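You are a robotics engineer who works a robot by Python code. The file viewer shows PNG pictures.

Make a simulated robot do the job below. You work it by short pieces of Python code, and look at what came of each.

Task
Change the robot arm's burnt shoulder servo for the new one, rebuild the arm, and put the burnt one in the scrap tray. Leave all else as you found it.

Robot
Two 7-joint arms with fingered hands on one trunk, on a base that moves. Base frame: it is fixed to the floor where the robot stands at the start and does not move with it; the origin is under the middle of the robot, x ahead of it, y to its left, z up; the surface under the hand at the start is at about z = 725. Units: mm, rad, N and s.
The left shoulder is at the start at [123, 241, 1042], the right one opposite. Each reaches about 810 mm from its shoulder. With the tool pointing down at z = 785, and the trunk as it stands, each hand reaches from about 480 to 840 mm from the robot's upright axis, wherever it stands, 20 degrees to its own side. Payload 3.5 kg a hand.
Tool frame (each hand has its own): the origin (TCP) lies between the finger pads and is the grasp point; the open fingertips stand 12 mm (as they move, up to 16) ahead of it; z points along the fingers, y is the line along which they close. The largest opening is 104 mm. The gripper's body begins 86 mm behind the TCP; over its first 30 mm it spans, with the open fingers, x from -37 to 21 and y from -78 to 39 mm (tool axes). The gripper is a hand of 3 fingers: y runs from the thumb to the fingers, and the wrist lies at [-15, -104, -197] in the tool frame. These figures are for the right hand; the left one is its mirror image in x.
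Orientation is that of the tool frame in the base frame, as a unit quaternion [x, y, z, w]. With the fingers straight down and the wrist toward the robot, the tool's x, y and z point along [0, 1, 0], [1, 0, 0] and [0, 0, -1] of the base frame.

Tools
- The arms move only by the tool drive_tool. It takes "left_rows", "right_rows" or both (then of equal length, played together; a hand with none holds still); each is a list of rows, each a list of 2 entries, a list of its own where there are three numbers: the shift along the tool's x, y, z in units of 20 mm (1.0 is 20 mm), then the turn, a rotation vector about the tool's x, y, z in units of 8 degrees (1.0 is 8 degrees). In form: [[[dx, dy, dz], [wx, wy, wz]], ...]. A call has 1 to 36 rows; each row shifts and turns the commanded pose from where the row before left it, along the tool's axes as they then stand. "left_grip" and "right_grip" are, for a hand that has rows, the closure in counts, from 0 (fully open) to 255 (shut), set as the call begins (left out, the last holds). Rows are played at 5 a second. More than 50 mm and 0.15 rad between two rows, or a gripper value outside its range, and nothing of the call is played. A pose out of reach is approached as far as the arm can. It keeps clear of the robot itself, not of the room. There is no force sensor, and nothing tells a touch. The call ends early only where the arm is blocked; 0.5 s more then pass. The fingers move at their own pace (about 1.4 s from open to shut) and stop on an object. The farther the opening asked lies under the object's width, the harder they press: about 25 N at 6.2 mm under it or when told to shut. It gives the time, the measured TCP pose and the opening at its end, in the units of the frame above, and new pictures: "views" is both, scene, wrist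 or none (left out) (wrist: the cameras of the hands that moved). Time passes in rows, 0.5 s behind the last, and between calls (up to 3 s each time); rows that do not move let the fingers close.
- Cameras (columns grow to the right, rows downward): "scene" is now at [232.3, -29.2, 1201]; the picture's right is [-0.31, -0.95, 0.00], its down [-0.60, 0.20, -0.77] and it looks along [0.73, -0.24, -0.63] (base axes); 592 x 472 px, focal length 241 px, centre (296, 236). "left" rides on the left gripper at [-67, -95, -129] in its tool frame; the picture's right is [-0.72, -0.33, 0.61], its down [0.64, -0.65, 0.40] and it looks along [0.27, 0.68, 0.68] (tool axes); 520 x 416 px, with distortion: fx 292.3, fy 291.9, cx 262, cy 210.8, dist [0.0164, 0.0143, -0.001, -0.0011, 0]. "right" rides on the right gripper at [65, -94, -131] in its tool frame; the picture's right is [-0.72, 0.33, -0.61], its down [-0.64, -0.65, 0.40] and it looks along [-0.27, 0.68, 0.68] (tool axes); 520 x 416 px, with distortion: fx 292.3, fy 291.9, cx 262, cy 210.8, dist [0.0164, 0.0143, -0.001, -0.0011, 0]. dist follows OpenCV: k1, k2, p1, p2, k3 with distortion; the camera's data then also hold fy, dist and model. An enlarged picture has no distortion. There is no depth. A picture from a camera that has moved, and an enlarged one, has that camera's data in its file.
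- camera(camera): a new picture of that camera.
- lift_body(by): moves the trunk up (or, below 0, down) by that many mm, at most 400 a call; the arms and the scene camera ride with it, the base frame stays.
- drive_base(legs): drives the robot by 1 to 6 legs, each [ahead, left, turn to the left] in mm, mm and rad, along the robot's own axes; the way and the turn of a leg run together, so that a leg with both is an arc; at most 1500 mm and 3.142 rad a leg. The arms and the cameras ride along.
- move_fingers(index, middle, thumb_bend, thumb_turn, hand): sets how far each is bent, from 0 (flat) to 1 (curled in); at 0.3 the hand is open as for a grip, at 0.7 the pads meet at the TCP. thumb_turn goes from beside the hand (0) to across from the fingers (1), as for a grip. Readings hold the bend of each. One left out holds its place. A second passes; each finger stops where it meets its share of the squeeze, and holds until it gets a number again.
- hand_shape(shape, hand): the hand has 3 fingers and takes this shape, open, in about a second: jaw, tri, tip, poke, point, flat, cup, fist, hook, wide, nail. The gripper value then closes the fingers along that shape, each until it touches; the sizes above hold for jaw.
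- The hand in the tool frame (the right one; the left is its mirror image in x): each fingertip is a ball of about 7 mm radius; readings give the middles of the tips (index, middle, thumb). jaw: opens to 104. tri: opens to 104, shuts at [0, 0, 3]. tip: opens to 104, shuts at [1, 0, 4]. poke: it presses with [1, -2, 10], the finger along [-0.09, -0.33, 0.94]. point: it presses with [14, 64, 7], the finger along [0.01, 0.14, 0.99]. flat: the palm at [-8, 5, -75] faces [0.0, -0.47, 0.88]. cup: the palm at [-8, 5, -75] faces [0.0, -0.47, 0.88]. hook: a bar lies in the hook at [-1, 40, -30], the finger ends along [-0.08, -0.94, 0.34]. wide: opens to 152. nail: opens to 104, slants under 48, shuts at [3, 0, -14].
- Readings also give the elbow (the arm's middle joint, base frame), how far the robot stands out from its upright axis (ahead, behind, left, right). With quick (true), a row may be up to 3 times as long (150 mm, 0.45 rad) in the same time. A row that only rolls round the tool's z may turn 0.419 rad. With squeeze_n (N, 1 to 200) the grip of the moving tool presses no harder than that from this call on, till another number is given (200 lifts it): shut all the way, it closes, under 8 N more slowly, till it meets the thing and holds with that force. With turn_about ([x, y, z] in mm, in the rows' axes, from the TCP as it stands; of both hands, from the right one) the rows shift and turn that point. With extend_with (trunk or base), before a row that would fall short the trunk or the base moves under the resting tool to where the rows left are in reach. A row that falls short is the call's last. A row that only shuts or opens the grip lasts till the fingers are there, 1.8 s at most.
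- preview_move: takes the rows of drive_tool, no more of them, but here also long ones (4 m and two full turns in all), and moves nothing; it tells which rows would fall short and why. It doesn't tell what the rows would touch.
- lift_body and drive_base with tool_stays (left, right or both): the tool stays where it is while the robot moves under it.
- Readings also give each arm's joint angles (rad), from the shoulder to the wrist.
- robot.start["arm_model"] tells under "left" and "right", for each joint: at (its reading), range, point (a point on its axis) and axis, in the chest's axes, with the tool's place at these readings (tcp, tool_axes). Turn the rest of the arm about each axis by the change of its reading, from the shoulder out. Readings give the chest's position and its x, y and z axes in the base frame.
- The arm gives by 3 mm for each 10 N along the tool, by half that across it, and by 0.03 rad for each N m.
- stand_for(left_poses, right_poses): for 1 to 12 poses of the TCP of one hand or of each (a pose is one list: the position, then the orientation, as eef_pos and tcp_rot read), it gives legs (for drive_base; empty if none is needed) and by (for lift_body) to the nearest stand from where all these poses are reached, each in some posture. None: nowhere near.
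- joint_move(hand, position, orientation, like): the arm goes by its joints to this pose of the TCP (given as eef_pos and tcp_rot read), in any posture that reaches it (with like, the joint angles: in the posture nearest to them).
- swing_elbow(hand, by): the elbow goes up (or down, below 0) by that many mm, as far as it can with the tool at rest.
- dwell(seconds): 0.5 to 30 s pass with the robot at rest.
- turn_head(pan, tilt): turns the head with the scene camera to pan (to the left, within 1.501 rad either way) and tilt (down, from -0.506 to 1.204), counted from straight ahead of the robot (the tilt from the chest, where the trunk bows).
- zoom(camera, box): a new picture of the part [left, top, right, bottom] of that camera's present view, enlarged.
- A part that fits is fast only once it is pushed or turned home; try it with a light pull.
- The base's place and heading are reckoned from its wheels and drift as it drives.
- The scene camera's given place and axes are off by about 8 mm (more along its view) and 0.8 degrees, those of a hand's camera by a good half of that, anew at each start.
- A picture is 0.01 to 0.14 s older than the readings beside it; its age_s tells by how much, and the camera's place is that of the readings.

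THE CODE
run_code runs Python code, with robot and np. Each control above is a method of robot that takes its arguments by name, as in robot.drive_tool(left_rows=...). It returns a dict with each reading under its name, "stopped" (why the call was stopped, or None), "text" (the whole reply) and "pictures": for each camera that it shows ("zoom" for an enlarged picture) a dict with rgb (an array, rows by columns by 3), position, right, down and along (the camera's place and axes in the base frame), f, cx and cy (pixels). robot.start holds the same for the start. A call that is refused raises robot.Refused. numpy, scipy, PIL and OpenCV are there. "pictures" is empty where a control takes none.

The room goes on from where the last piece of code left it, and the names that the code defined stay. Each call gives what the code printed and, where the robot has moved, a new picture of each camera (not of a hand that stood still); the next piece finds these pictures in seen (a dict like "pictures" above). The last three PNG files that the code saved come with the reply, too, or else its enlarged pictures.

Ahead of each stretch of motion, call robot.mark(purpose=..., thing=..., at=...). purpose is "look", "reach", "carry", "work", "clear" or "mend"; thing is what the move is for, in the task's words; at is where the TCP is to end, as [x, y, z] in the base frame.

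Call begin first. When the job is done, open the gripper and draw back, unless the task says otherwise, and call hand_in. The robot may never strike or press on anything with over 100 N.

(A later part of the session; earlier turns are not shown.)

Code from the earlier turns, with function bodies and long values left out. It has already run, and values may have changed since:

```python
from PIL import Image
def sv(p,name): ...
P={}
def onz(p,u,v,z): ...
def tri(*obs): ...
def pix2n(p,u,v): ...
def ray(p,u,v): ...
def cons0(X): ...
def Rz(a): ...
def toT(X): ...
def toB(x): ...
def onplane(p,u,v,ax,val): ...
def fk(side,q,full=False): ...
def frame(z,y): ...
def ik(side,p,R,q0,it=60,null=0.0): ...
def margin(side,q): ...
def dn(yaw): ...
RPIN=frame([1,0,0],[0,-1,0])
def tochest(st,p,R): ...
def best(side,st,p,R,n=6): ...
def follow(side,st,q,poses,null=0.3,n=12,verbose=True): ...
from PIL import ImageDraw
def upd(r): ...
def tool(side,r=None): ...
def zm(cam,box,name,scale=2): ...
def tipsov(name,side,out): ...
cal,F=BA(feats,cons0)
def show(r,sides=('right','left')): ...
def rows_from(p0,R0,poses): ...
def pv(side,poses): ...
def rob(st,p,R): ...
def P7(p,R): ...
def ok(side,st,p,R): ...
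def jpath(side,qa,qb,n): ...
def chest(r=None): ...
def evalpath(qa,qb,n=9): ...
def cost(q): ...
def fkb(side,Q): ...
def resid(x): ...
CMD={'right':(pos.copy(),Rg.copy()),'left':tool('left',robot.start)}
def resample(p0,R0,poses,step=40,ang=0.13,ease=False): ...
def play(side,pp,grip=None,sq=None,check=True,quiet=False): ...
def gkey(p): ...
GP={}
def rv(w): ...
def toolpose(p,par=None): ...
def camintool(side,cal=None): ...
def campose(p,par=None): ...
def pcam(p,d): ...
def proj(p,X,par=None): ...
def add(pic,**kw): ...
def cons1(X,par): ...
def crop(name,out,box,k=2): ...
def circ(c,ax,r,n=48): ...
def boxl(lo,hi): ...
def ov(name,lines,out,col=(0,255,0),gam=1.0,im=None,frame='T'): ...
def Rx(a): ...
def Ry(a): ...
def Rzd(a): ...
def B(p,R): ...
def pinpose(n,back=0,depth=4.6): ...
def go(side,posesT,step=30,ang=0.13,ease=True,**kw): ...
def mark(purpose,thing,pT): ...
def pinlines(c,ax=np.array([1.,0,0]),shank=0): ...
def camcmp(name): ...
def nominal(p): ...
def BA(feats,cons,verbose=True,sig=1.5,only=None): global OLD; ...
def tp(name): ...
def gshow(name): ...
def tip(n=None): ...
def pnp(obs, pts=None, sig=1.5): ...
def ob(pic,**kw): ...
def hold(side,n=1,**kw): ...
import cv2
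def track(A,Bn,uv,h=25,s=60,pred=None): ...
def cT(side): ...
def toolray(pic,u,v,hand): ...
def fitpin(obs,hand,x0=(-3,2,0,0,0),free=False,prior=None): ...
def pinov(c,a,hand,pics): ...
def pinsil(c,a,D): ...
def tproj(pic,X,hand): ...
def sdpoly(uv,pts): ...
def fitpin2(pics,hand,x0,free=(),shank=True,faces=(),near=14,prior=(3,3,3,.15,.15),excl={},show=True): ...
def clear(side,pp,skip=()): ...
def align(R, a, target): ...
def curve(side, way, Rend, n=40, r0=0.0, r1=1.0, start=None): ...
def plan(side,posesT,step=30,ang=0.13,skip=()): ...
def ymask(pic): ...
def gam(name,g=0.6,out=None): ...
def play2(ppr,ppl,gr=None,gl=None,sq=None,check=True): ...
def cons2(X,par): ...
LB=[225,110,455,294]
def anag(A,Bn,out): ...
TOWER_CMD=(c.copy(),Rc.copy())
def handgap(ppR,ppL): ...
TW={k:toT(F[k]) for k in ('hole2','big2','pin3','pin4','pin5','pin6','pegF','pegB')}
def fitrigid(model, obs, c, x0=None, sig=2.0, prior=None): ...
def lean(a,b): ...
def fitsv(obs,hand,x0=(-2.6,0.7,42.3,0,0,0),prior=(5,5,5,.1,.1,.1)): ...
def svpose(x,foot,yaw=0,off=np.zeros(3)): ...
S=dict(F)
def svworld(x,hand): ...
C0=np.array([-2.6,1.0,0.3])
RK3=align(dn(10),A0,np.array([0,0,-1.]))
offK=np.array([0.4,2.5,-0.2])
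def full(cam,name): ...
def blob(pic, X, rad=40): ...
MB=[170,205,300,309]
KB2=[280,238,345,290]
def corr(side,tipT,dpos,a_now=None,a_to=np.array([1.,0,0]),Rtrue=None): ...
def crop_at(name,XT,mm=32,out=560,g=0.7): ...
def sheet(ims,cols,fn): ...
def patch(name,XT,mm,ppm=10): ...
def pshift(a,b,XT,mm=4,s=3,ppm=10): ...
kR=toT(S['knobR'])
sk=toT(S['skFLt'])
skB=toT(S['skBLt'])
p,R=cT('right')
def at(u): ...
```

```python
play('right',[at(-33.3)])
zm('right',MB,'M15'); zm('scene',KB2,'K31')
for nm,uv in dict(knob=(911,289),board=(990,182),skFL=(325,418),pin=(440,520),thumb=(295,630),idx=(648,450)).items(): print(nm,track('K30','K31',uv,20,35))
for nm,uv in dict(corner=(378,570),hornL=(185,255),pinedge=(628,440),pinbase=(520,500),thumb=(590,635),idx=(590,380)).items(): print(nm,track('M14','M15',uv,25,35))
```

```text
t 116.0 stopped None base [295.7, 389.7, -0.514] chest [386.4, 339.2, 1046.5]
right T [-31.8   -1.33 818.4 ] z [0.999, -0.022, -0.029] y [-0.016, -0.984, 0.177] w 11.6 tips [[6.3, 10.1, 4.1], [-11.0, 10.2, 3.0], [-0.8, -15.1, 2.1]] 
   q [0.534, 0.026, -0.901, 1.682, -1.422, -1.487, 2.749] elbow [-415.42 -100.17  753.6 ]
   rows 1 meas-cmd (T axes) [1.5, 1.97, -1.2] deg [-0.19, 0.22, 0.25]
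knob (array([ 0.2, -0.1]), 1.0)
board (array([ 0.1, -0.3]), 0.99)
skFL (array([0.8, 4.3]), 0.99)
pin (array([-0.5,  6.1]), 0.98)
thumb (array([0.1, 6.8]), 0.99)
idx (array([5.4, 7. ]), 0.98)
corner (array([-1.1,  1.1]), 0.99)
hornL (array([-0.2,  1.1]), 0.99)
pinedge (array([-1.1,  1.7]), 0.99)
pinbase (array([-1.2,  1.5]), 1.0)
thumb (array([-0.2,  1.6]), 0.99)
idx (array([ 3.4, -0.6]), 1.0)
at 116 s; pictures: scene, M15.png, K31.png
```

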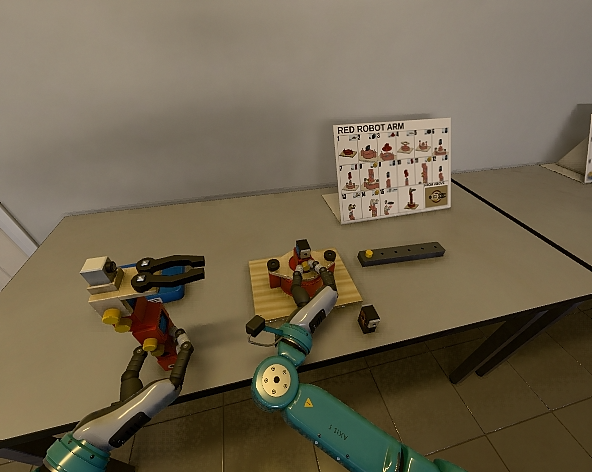

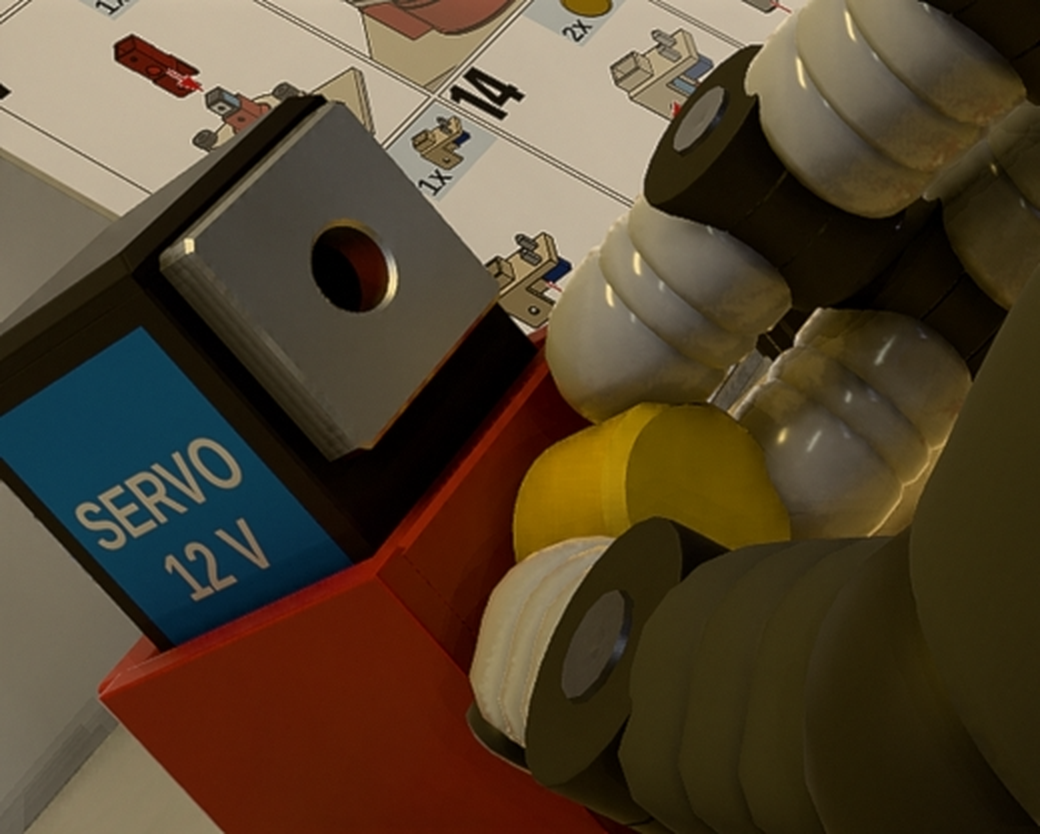

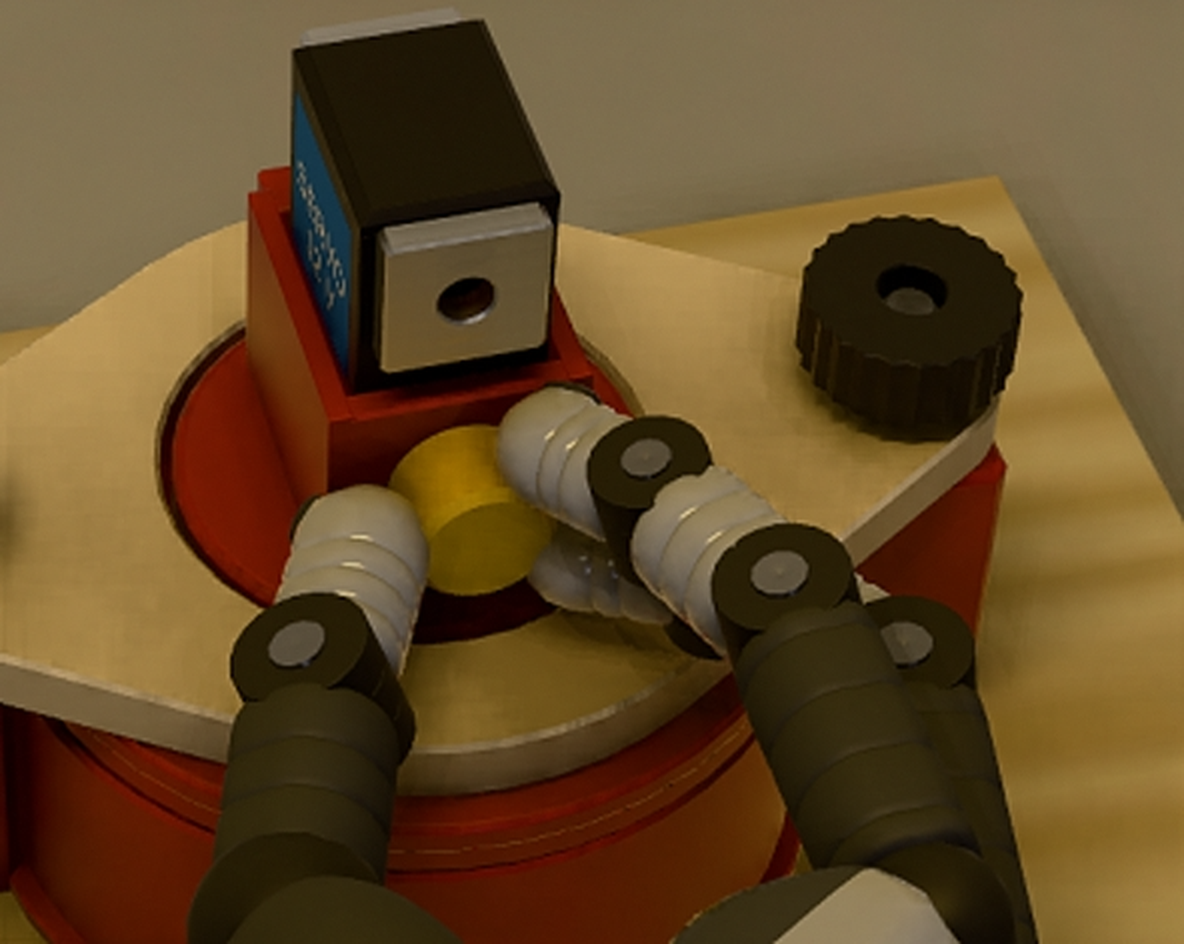

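```python
zm('left',LB,'L17')
P['L2']['im'].save('o1.png'); P['L3']['im'].save('o2.png')
print(P['L2']['r']['left_fingertips'],P['L17']['r']['left_fingertips'],P['L2']['r']['left_gripper_width'],P['L17']['r']['left_gripper_width'])
```

```text
[[-7.5, 20.0, 3.7], [10.4, 19.1, 3.9], [0.0, -20.9, 3.1]] [[-5.5, 19.0, 3.5], [11.4, 19.3, 4.2], [-0.3, -20.4, 2.8]] 25.2 22.6
at 116 s; pictures: L17.png, o1.png, o2.png
```

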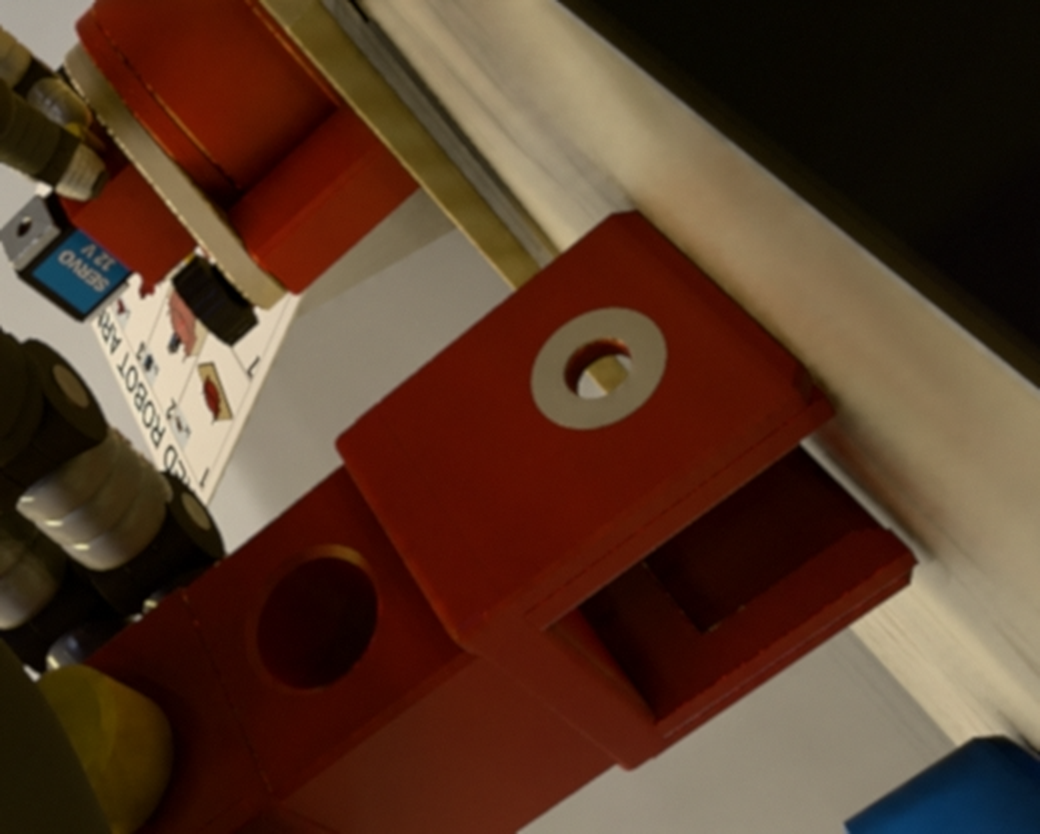

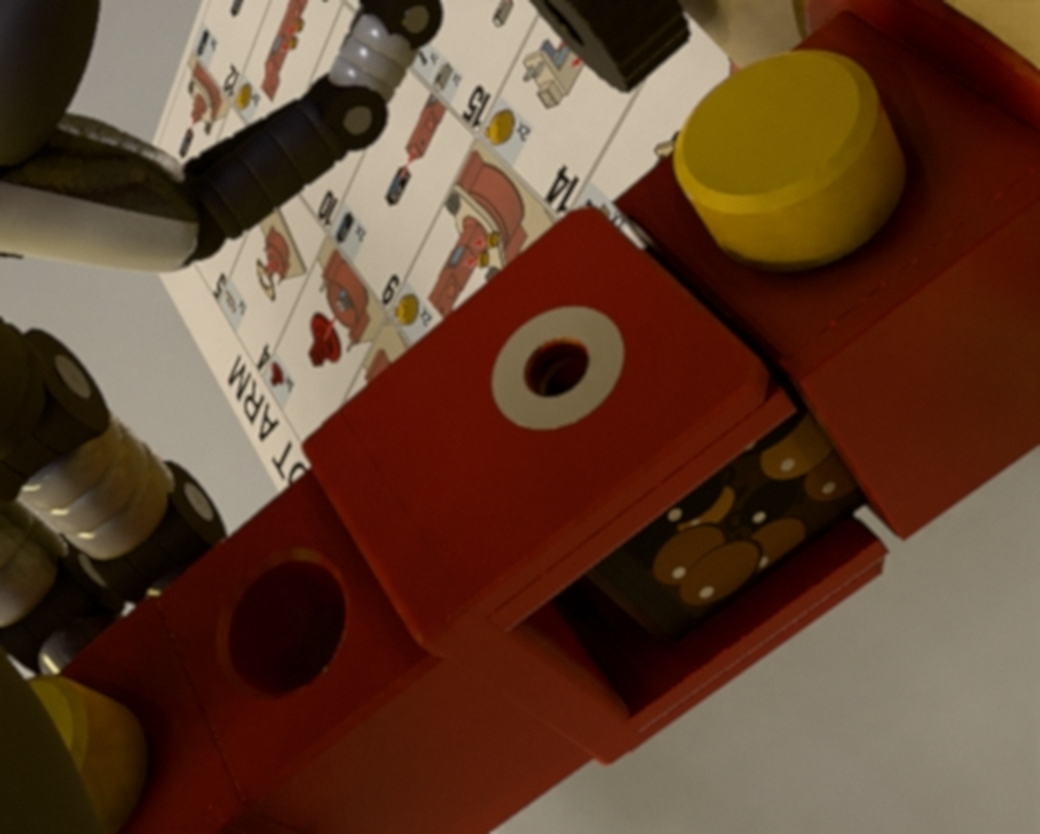

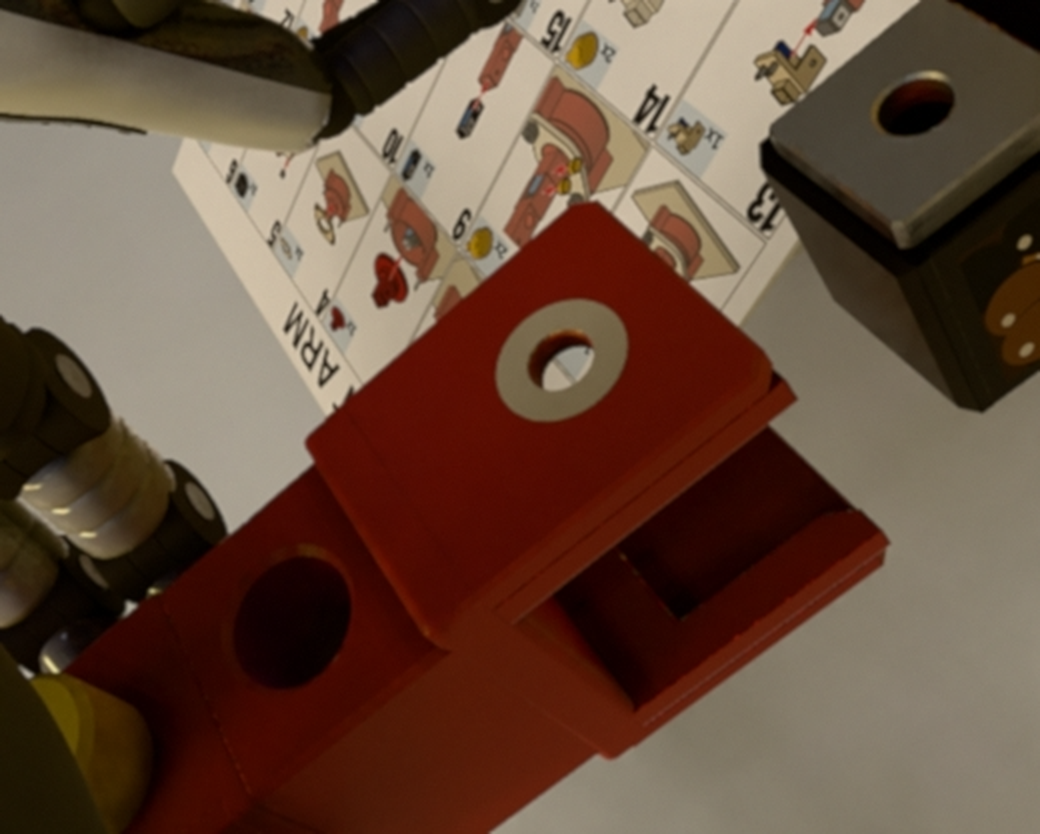

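```python
gP1=toT(F['h1'])+[0,0,11.6]-RK3@C0-offK+[0.4,-0.8,0]; print('gP1',gP1,'h1',toT(F['h1']))
p,R=cT('right')
back=(p+[-27,0,0.5],R)
way=curve('right',[[-76,-45,838],[-45,-150,852],gP1+[-3,2,42],gP1+[0,0,15]],RK3,n=40,r0=0.02,r1=0.88,start=back)
ppR=[CMD['right']]+resample(*CMD['right'],[B(*x) for x in [back]+way],step=30,ang=0.135,ease=True)
pl,Rl=cT('left')
up=(pl+[0,0,14],Rl)
PRE=TOWER_CMD[0]+[-1,0,39]
wayL=curve('left',[[-62,232,858],[-16,150,938],PRE+[0,50,4],PRE],RPIN,n=40,start=up)
ppL=[CMD['left']]*3+resample(*CMD['left'],[B(*x) for x in [up]+wayL],step=20,ang=0.1,ease=True)
print(len(ppR),len(ppL)); clear('right',ppR); clear('left',ppL); handgap(ppR,ppL)
n=max(len(ppR),len(ppL)); a=ppR+[ppR[-1]]*(n-len(ppR)); b=ppL+[ppL[-1]]*(n-len(ppL))
print(robot.preview_move(right_rows=rows_from(*CMD['right'],a),left_rows=rows_from(*CMD['left'],b))['text'])
for i in range(n): print(i,toT(a[i][0]).round(0),toT(b[i][0]).round(0))
```

```text
gP1 [  33.78 -192.98  758.62] h1 [  35.23 -192.07  746.6 ]
21 24
clear {'tower': (-10, 0, 0), 'base': (-11, 0, 0), 'board': (44, 0, 6), 'servo': (46, 3, 4), 'rack': (4, 20, 0), 'table': (17, 0, 9)}
clear {'table': (26, 6, 10)}
gap [63, 68, 80, 99, 119, 140, 159, 176, 190, 202, 211, 215, 215, 209, 199, 184, 167, 149, 131, 116, 100, 82, 68, 62]
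every row is in reach
left fingertips at the last pose, as now bent (base frame): [[781.0, -8.0, 939.0], [781.0, -8.0, 956.0], [797.0, 28.0, 944.0]]
right fingertips at the last pose, as now bent (base frame): [[753.0, -177.0, 769.0], [749.0, -193.0, 770.0], [727.0, -177.0, 770.0]]
0 [-33.  -3. 820.] [-123.  272.  804.]
1 [-43.  -3. 820.] [-123.  272.  804.]
2 [-62.  -6. 822.] [-123.  272.  804.]
3 [-70. -21. 829.] [-123.  272.  811.]
4 [-75. -34. 835.] [-117.  269.  821.]
5 [-76. -48. 839.] [-102.  261.  829.]
6 [-75. -63. 842.] [-87. 252. 838.]
7 [-72. -79. 844.] [-73. 242. 848.]
8 [-68. -96. 847.] [-61. 231. 859.]
9 [ -63. -112.  849.] [-51. 220. 872.]
10 [ -57. -127.  851.] [-43. 209. 886.]
11 [ -51. -140.  852.] [-36. 197. 900.]
12 [ -44. -151.  852.] [-29. 185. 914.]
13 [ -35. -159.  850.] [-23. 172. 927.]
14 [ -22. -167.  845.] [-17. 155. 936.]
15 [  -7. -175.  837.] [-13. 137. 941.]
16 [   8. -181.  827.] [-10. 117. 944.]
17 [  21. -187.  817.] [ -7.  98. 946.]
18 [  30. -190.  804.] [ -5.  79. 948.]
19 [  33. -193.  784.] [ -4.  59. 949.]
20 [  34. -193.  774.] [ -4.  39. 949.]
21 [  34. -193.  774.] [ -4.  20. 947.]
22 [  34. -193.  774.] [ -4.   6. 946.]
23 [  34. -193.  774.] [ -4.  -1. 945.]
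at 116 s; pictures: scene
```

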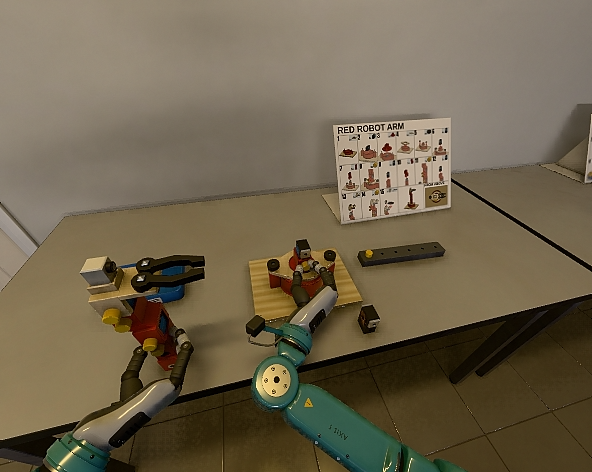

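```python
mark('clear','lower pin of the shoulder servo',back[0])
pR=[CMD['right']]*2+[B(p+[-7,0,0.2],R),B(p+[-19,0,0.4],R),B(*back)]
r=play2(pR,[CMD['left']]*5,gr=178,gl=255,sq=13)
ppR=resample(*CMD['right'],[B(*x) for x in way],step=30,ang=0.135,ease=True)
ppL=resample(*CMD['left'],[B(*x) for x in [up]+wayL],step=20,ang=0.1,ease=True)
ppL=[CMD['left']]+ppL
print(len(ppR),len(ppL),handgap(ppR,ppL))
zm('left',LB,'L18'); zm('scene',KB2,'K32')
for nm,uv in dict(ring=(600,368),big=(318,618),cor=(460,640),back=(630,765)).items(): print(nm,track('L17','L18',uv,40,30))
```

```text
t 118.2 stopped None base [295.7, 389.7, -0.515] chest [386.3, 339.1, 1046.4]
right T [-57.85  -1.54 819.4 ] z [0.999, -0.022, -0.032] y [-0.016, -0.984, 0.175] w 33.3 tips [[5.9, 22.9, 4.1], [-11.1, 22.7, 2.7], [-0.1, -23.7, 3.5]] 
   q [0.485, 0.059, -0.942, 1.77, -1.445, -1.531, 2.721] elbow [-430.16 -106.88  748.9 ]
left T [-122.21  273.29  804.8 ] z [1.0, 0.003, -0.001] y [0.003, -1.0, 0.0] w 22.0 tips [[-5.5, 19.0, 3.5], [11.4, 19.3, 4.2], [-1.2, -19.8, 3.2]] 
   q [1.391, 1.121, -2.162, 2.398, -1.225, -1.077, 0.499] elbow [-309.78  623.    959.7 ]
right meas-cmd [2.45, 1.75, -0.7] [-0.06, 0.42, 0.23]
left meas-cmd [0.79, 1.29, 0.3] [-0.02, 0.08, 0.16]
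gap [85, 98, 119, 139, 158, 175, 190, 201, 211, 215, 215, 209, 199, 184, 167, 149, 131, 116, 100, 82, 68, 62]
19 22 62
ring (array([-4.6, -3.1]), 0.99)
big (array([-4. , -3.7]), 0.93)
cor (array([-5.1, -5.3]), 0.97)
back (array([-3.2,  0.8]), 1.0)
at 118 s; pictures: scene, right, L18.png, K32.png
```

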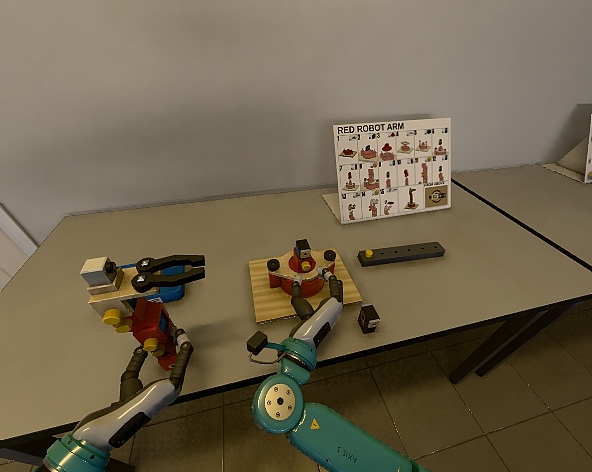

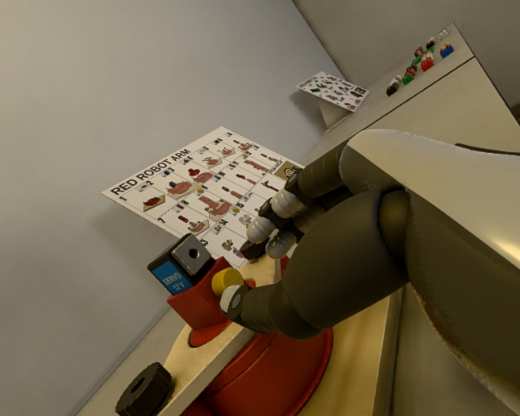

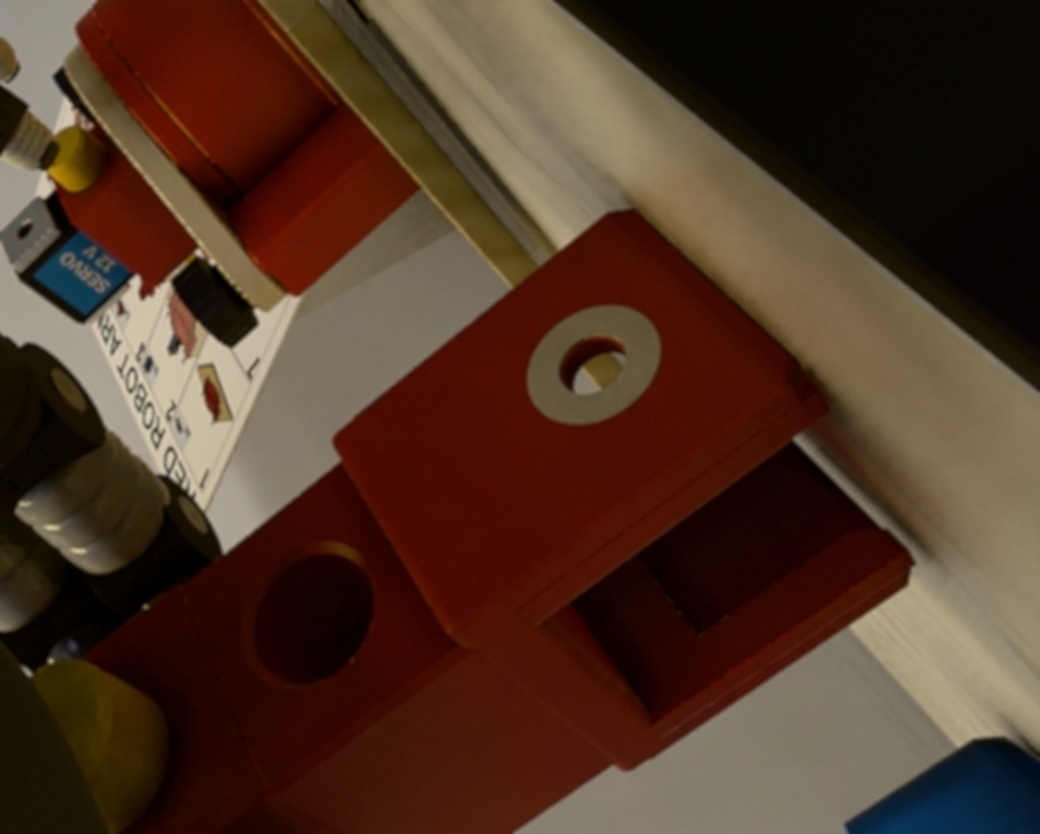

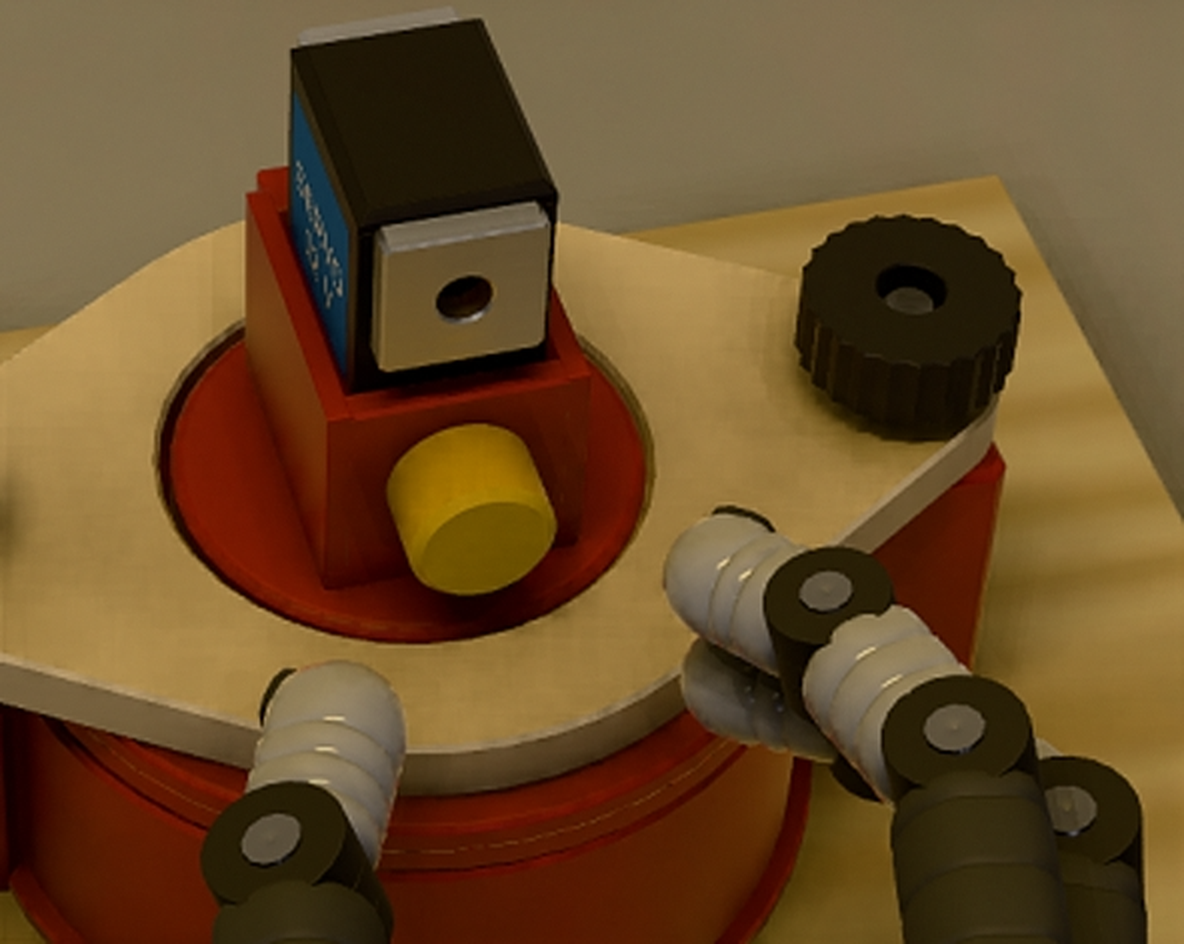

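```python
mark('carry','upper arm (back onto the new shoulder servo)',PRE)
r=play2(ppR,ppL)
zm('left',LB,'L19'); zm('scene',[230,110,390,294],'K33'); zm('left',[200,60,520,316],'L20')
for nm,uv in dict(ring=(595,365),big=(314,614),cor=(455,635),back=(627,765)).items(): print(nm,track('L18','L19',uv,40,30))
```

```text
t 122.8 stopped None base [295.7, 389.7, -0.515] chest [386.5, 338.9, 1046.0]
right T [  34.92 -190.82  771.9 ] z [0.038, -0.009, -0.999] y [0.983, 0.178, 0.036] w 33.3 tips [[5.9, 22.9, 4.1], [-11.1, 22.7, 2.7], [-0.1, -23.7, 3.5]] 
   q [1.314, 0.834, -0.997, 1.55, 0.963, -1.061, 0.361] elbow [-331.85 -332.97  939.5 ]
left T [ -2.81   1.87 943.1 ] z [1.0, 0.003, -0.001] y [0.003, -1.0, 0.0] w 23.1 tips [[-7.5, 18.5, 4.1], [11.0, 18.2, 3.8], [-0.7, -21.0, 3.2]] 
   q [1.792, 0.199, -1.778, 1.906, -0.218, -1.178, 0.201] elbow [-162.69  377.15 1014.6 ]
right meas-cmd [1.14, 2.17, -1.72] [-0.01, -0.07, 0.26]
left meas-cmd [1.19, 2.77, -1.9] [-0.02, 0.08, 0.16]
ring (array([30., 13.]), 0.65)
big (array([ 9.6, 11.6]), 0.83)
cor (array([28.6,  5.4]), 0.91)
back (array([ 1.9, 14.1]), 0.99)
at 123 s; pictures: scene, right, left, L19.png, K33.png, L20.png
```

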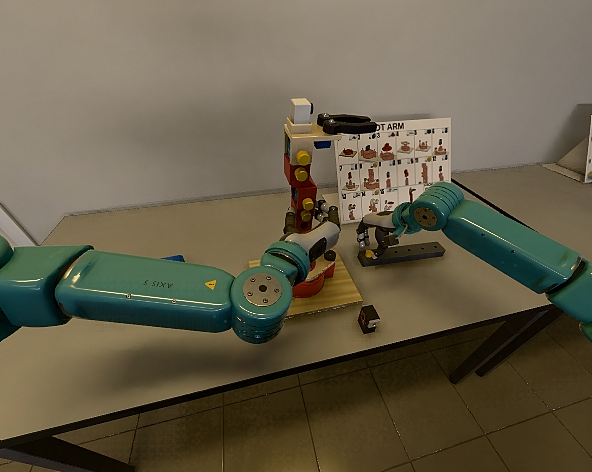

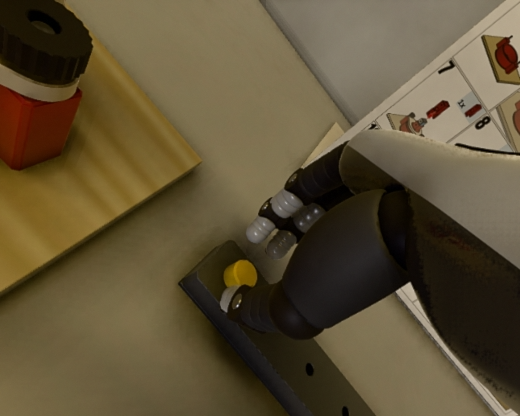

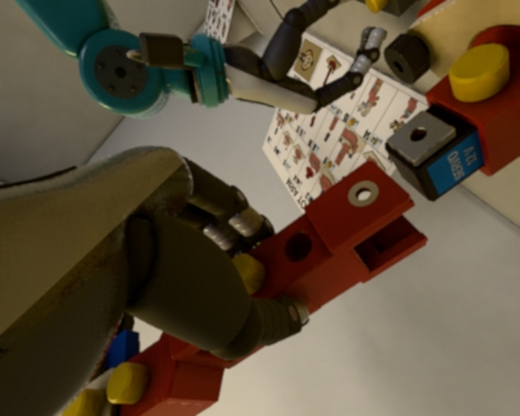

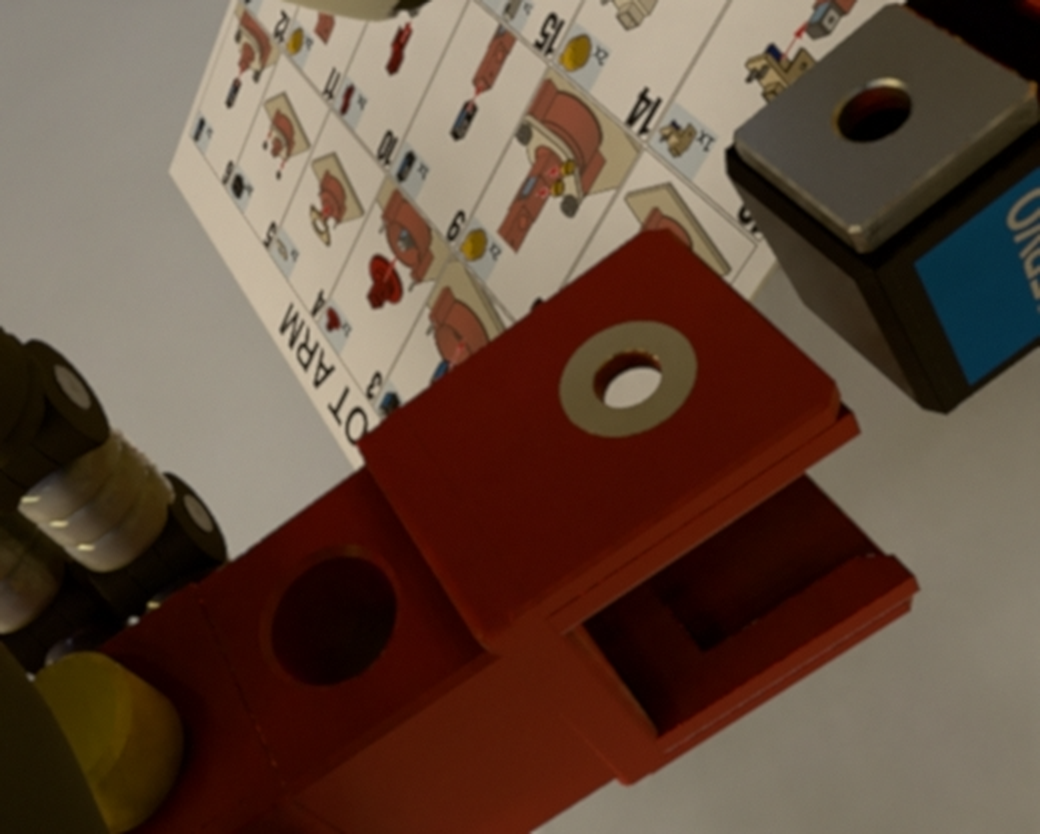

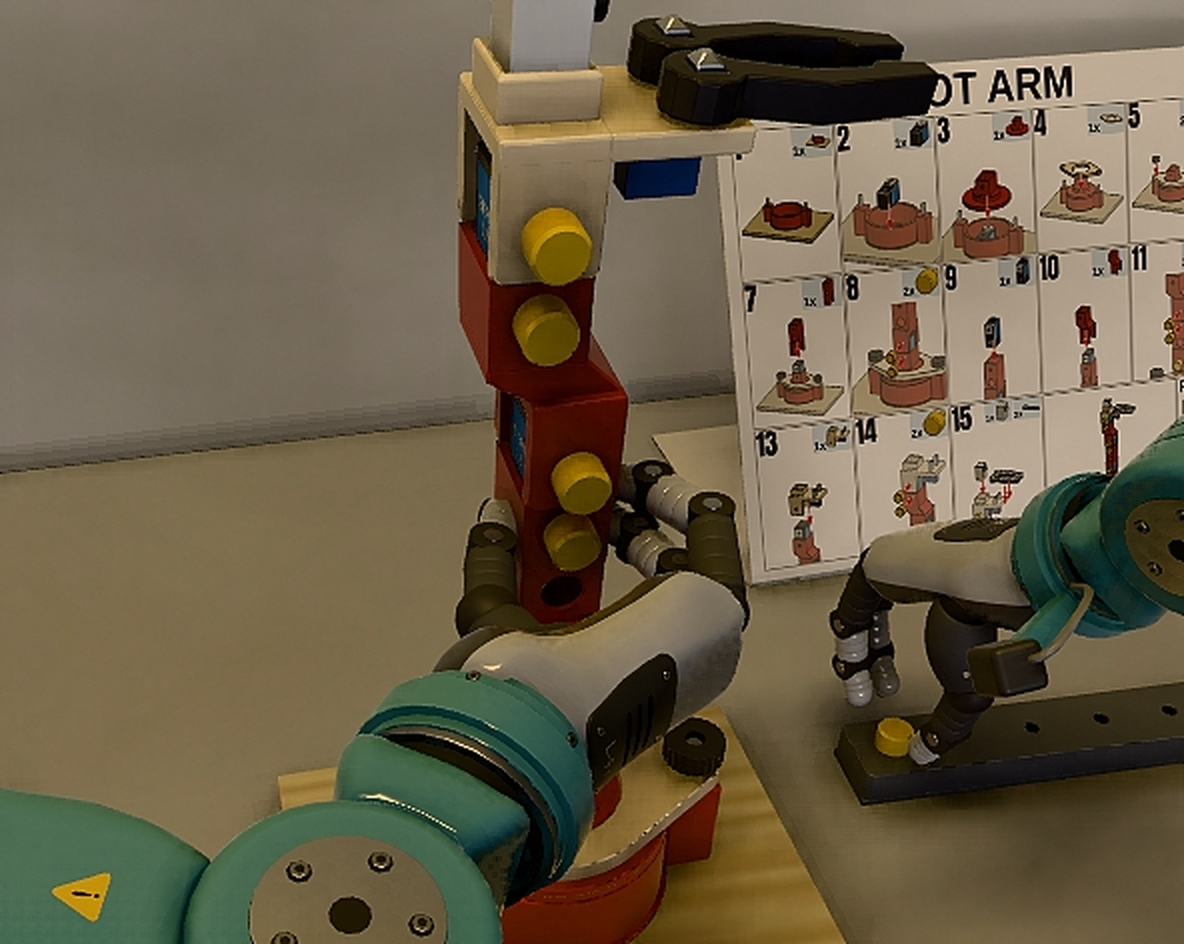

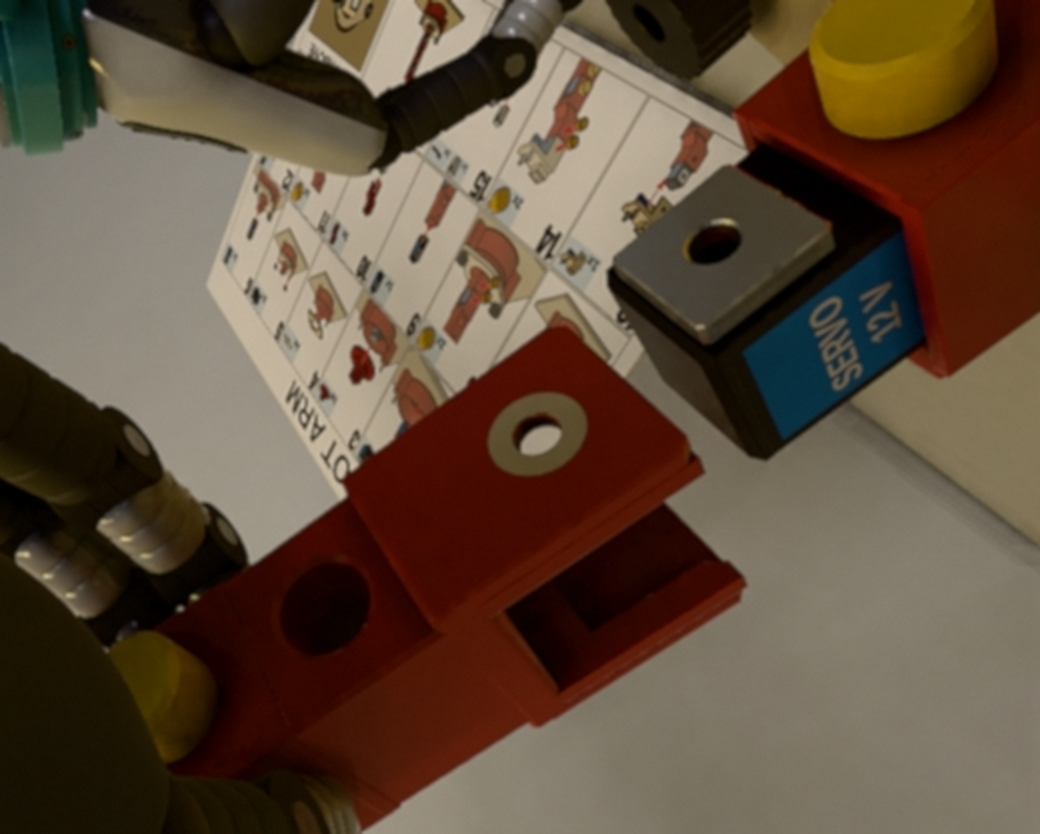

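```python
def crops(name,pts,h=30,k=5,fn='o1.png',g=0.55,cols=5):
    im=Image.fromarray((255*(np.asarray(P[name]['im'])/255.)**g).astype(np.uint8)); ims=[]
    for nm,(u,v) in pts.items():
        u0,v0=int(round(u)),int(round(v))
        c=im.crop((u0-h,v0-h,u0+h,v0+h)).resize((2*h*k,2*h*k),Image.BICUBIC); d=ImageDraw.Draw(c)
        x=(u-u0+h+0.5)*k; y=(v-v0+h+0.5)*k
        for a,b in (((x-12,y),(x-4,y)),((x+4,y),(x+12,y)),((x,y-12),(x,y-4)),((x,y+4),(x,y+12))): d.line([a,b],fill=(0,255,0))
        d.text((3,3),f'{nm} {u:.0f},{v:.0f}',fill=(0,255,255)); ims.append(c)
    sheet(ims,cols,fn)
f2=dict(ring=(557,367),big=(288,624),cTR=(304,442),cTL=(430,650),bTL=(607,763),cBR=(590,208),flBL=(796,408),bBL=(887,551),cBL=(768,370),inT=(507,630))
f19=dict(ring=(628,379),big=(332,618),cTR=(359,440),cTL=(488,650),bTL=(630,783),cBR=(655,230),flBL=(860,428),bBL=(918,585),cBL=(836,390),inT=(565,633))
crops('L2',f2,fn='o1.png'); crops('L19',f19,fn='o2.png')
print(tp('L2')[0],GP.get(P['L2']['g']))
gam('L19',0.5,'o3.png')
```

```text
[ -3.07  -0.54 904.58] None
at 123 s; pictures: o1.png, o2.png, o3.png
```

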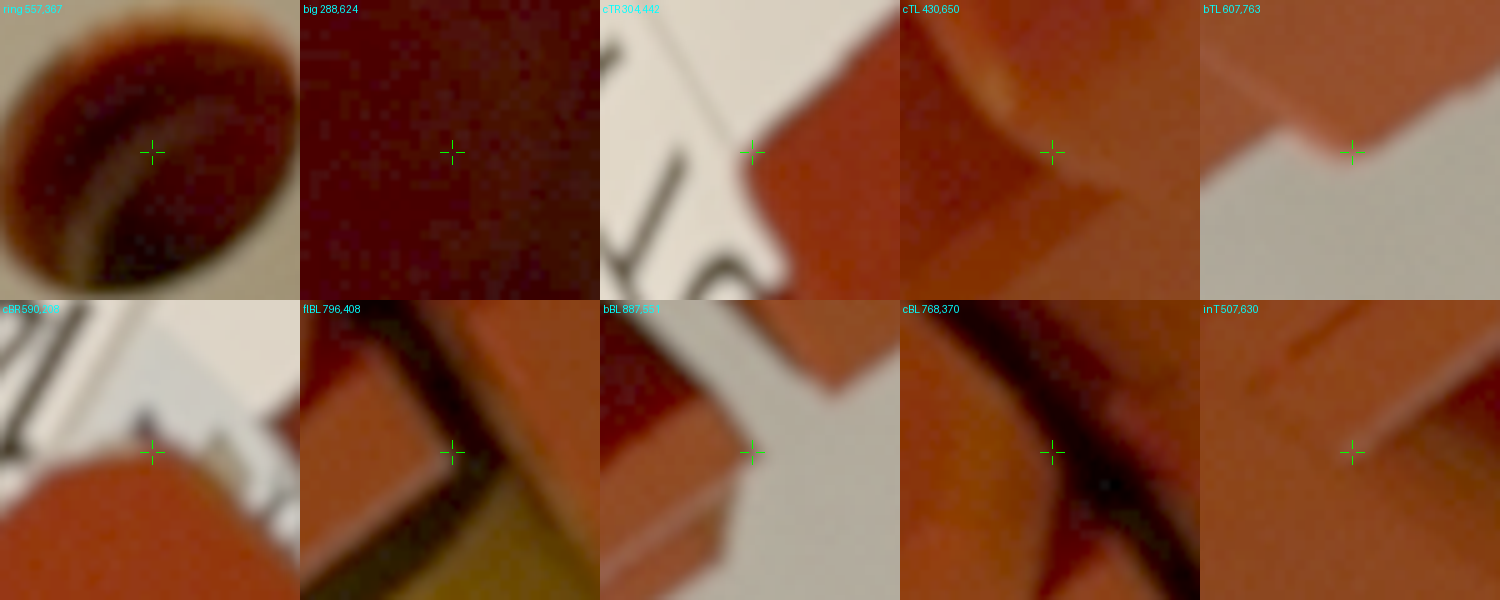

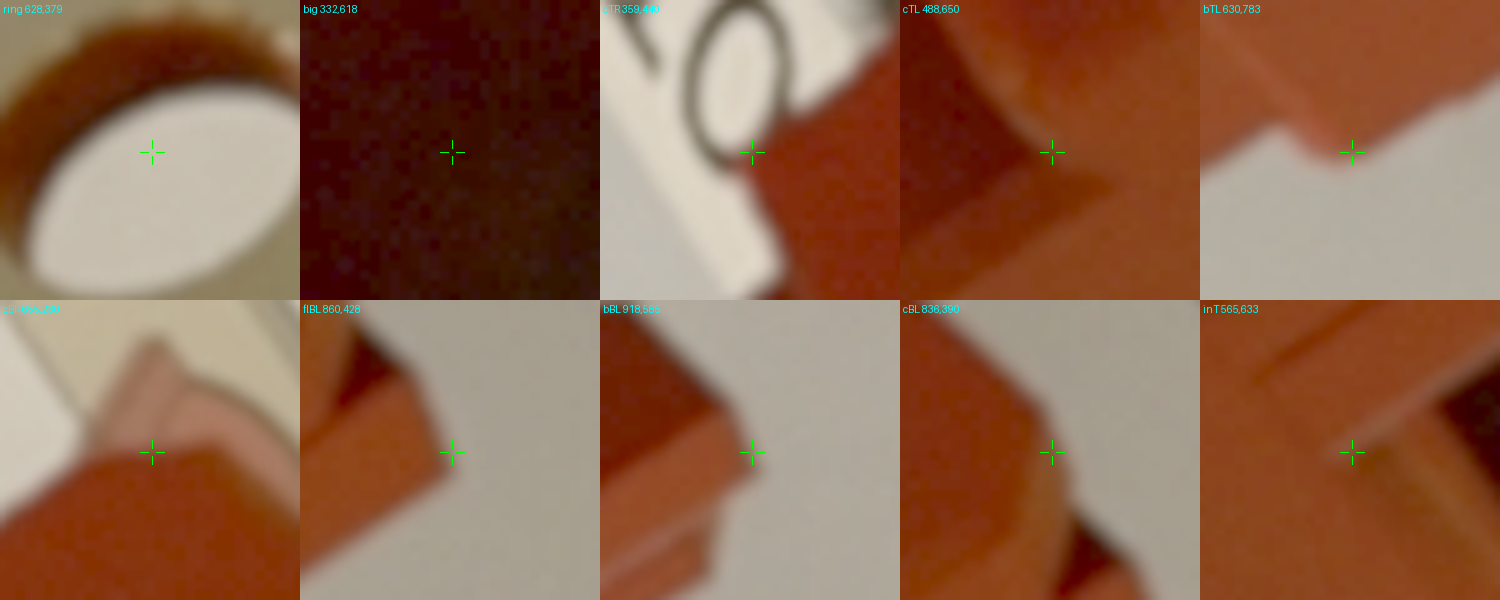

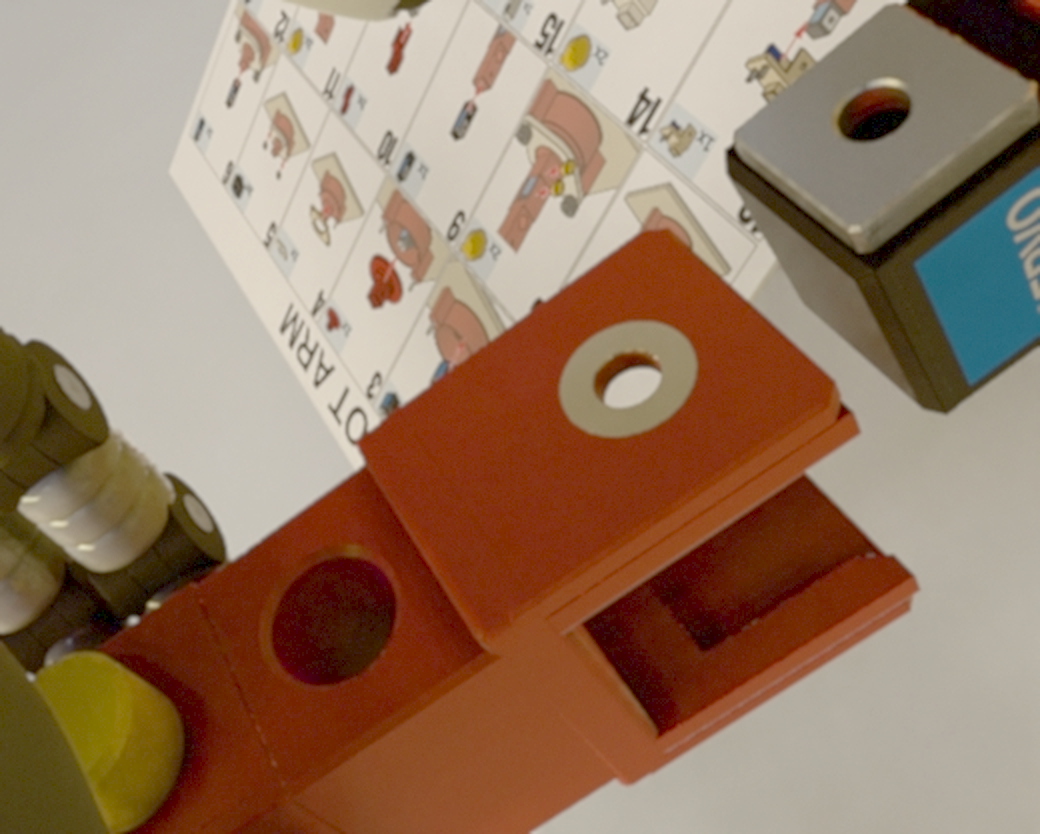

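```python
def ellfit(name,uv,maskf,h=90):
    a=np.asarray(P[name]['im']).astype(float); u,v=map(int,uv); x0,y0=max(u-h,0),max(v-h,0); c=a[y0:v+h,x0:u+h]
    m=maskf(cv2.GaussianBlur(c,(0,0),1.0)).astype(np.uint8)
    cs,_=cv2.findContours(m,cv2.RETR_EXTERNAL,cv2.CHAIN_APPROX_NONE)
    cs=[k for k in cs if cv2.pointPolygonTest(k,(float(u-x0),float(v-y0)),False)>=0]
    e=cv2.fitEllipse(cs[0]); return np.array([e[0][0]+x0,e[0][1]+y0]).round(1),np.round(e[1],1),round(e[2])
ringm=lambda c:(c[...,1]>0.5*c[...,0])&(c[...,1]>45)
for n,uv in (('L2',(557,367)),('L3',(562,360)),('L18',(595,365)),('L19',(628,379))): print(n,ellfit(n,uv,ringm))
# true pose of L2 from the socket features seen in it
print({k:toT(S[k]).round(1).tolist() for k in ['skFLt','skFRt','skBLt','pin1','hole2','big2','horn','knobR','shTL','gBL']})
pts={k:tuple(proj('L2',S[k])) for k in ['skFLt','skFRt','skBLt','pin1','hole2','big2']}
crops('L2',pts,h=50,k=3,fn='o1.png',cols=3)
pts={k:tuple(proj('L20',S[k])) for k in ['skFLt','skFRt','skBLt','horn','shTL','knobR']}
crops('L20',pts,h=40,k=4,fn='o2.png',cols=3)
pts={k:tuple(proj('K33',toB(TW[k]+[0,1,34]))) for k in ['big2','pin3','pin4','pin5','pin6','pegF','pegB']}; pts['knobR']=tuple(proj('K33',S['knobR']))
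crops('K33',pts,h=50,k=3,fn='o3.png',cols=4,g=0.8)
```

```text
L2 (array([557.4, 367.5]), array([110.6, 143.3]), 53)
L3 (array([561.2, 359.8]), array([110., 143.]), 54)
L18 (array([593.2, 364.4]), array([108. , 142.9]), 57)
L19 (array([627.6, 378.3]), array([107.9, 142.1]), 64)
{'skFLt': [-19.2, 15.1, 827.5], 'skFRt': [-19.1, -16.9, 827.3], 'skBLt': [21.5, 15.4, 827.5], 'pin1': [-30.8, -0.4, 814.5], 'hole2': [-23.2, -0.3, 843.2], 'big2': [-18.2, -0.2, 884.5], 'horn': [-18.9, -1.1, 843.5], 'knobR': [1.3, -66.3, 811.5], 'shTL': [354.2, -182.9, 988.9], 'gBL': [206.3, -194.3, 736.1]}
at 123 s; pictures: o1.png, o2.png, o3.png
```

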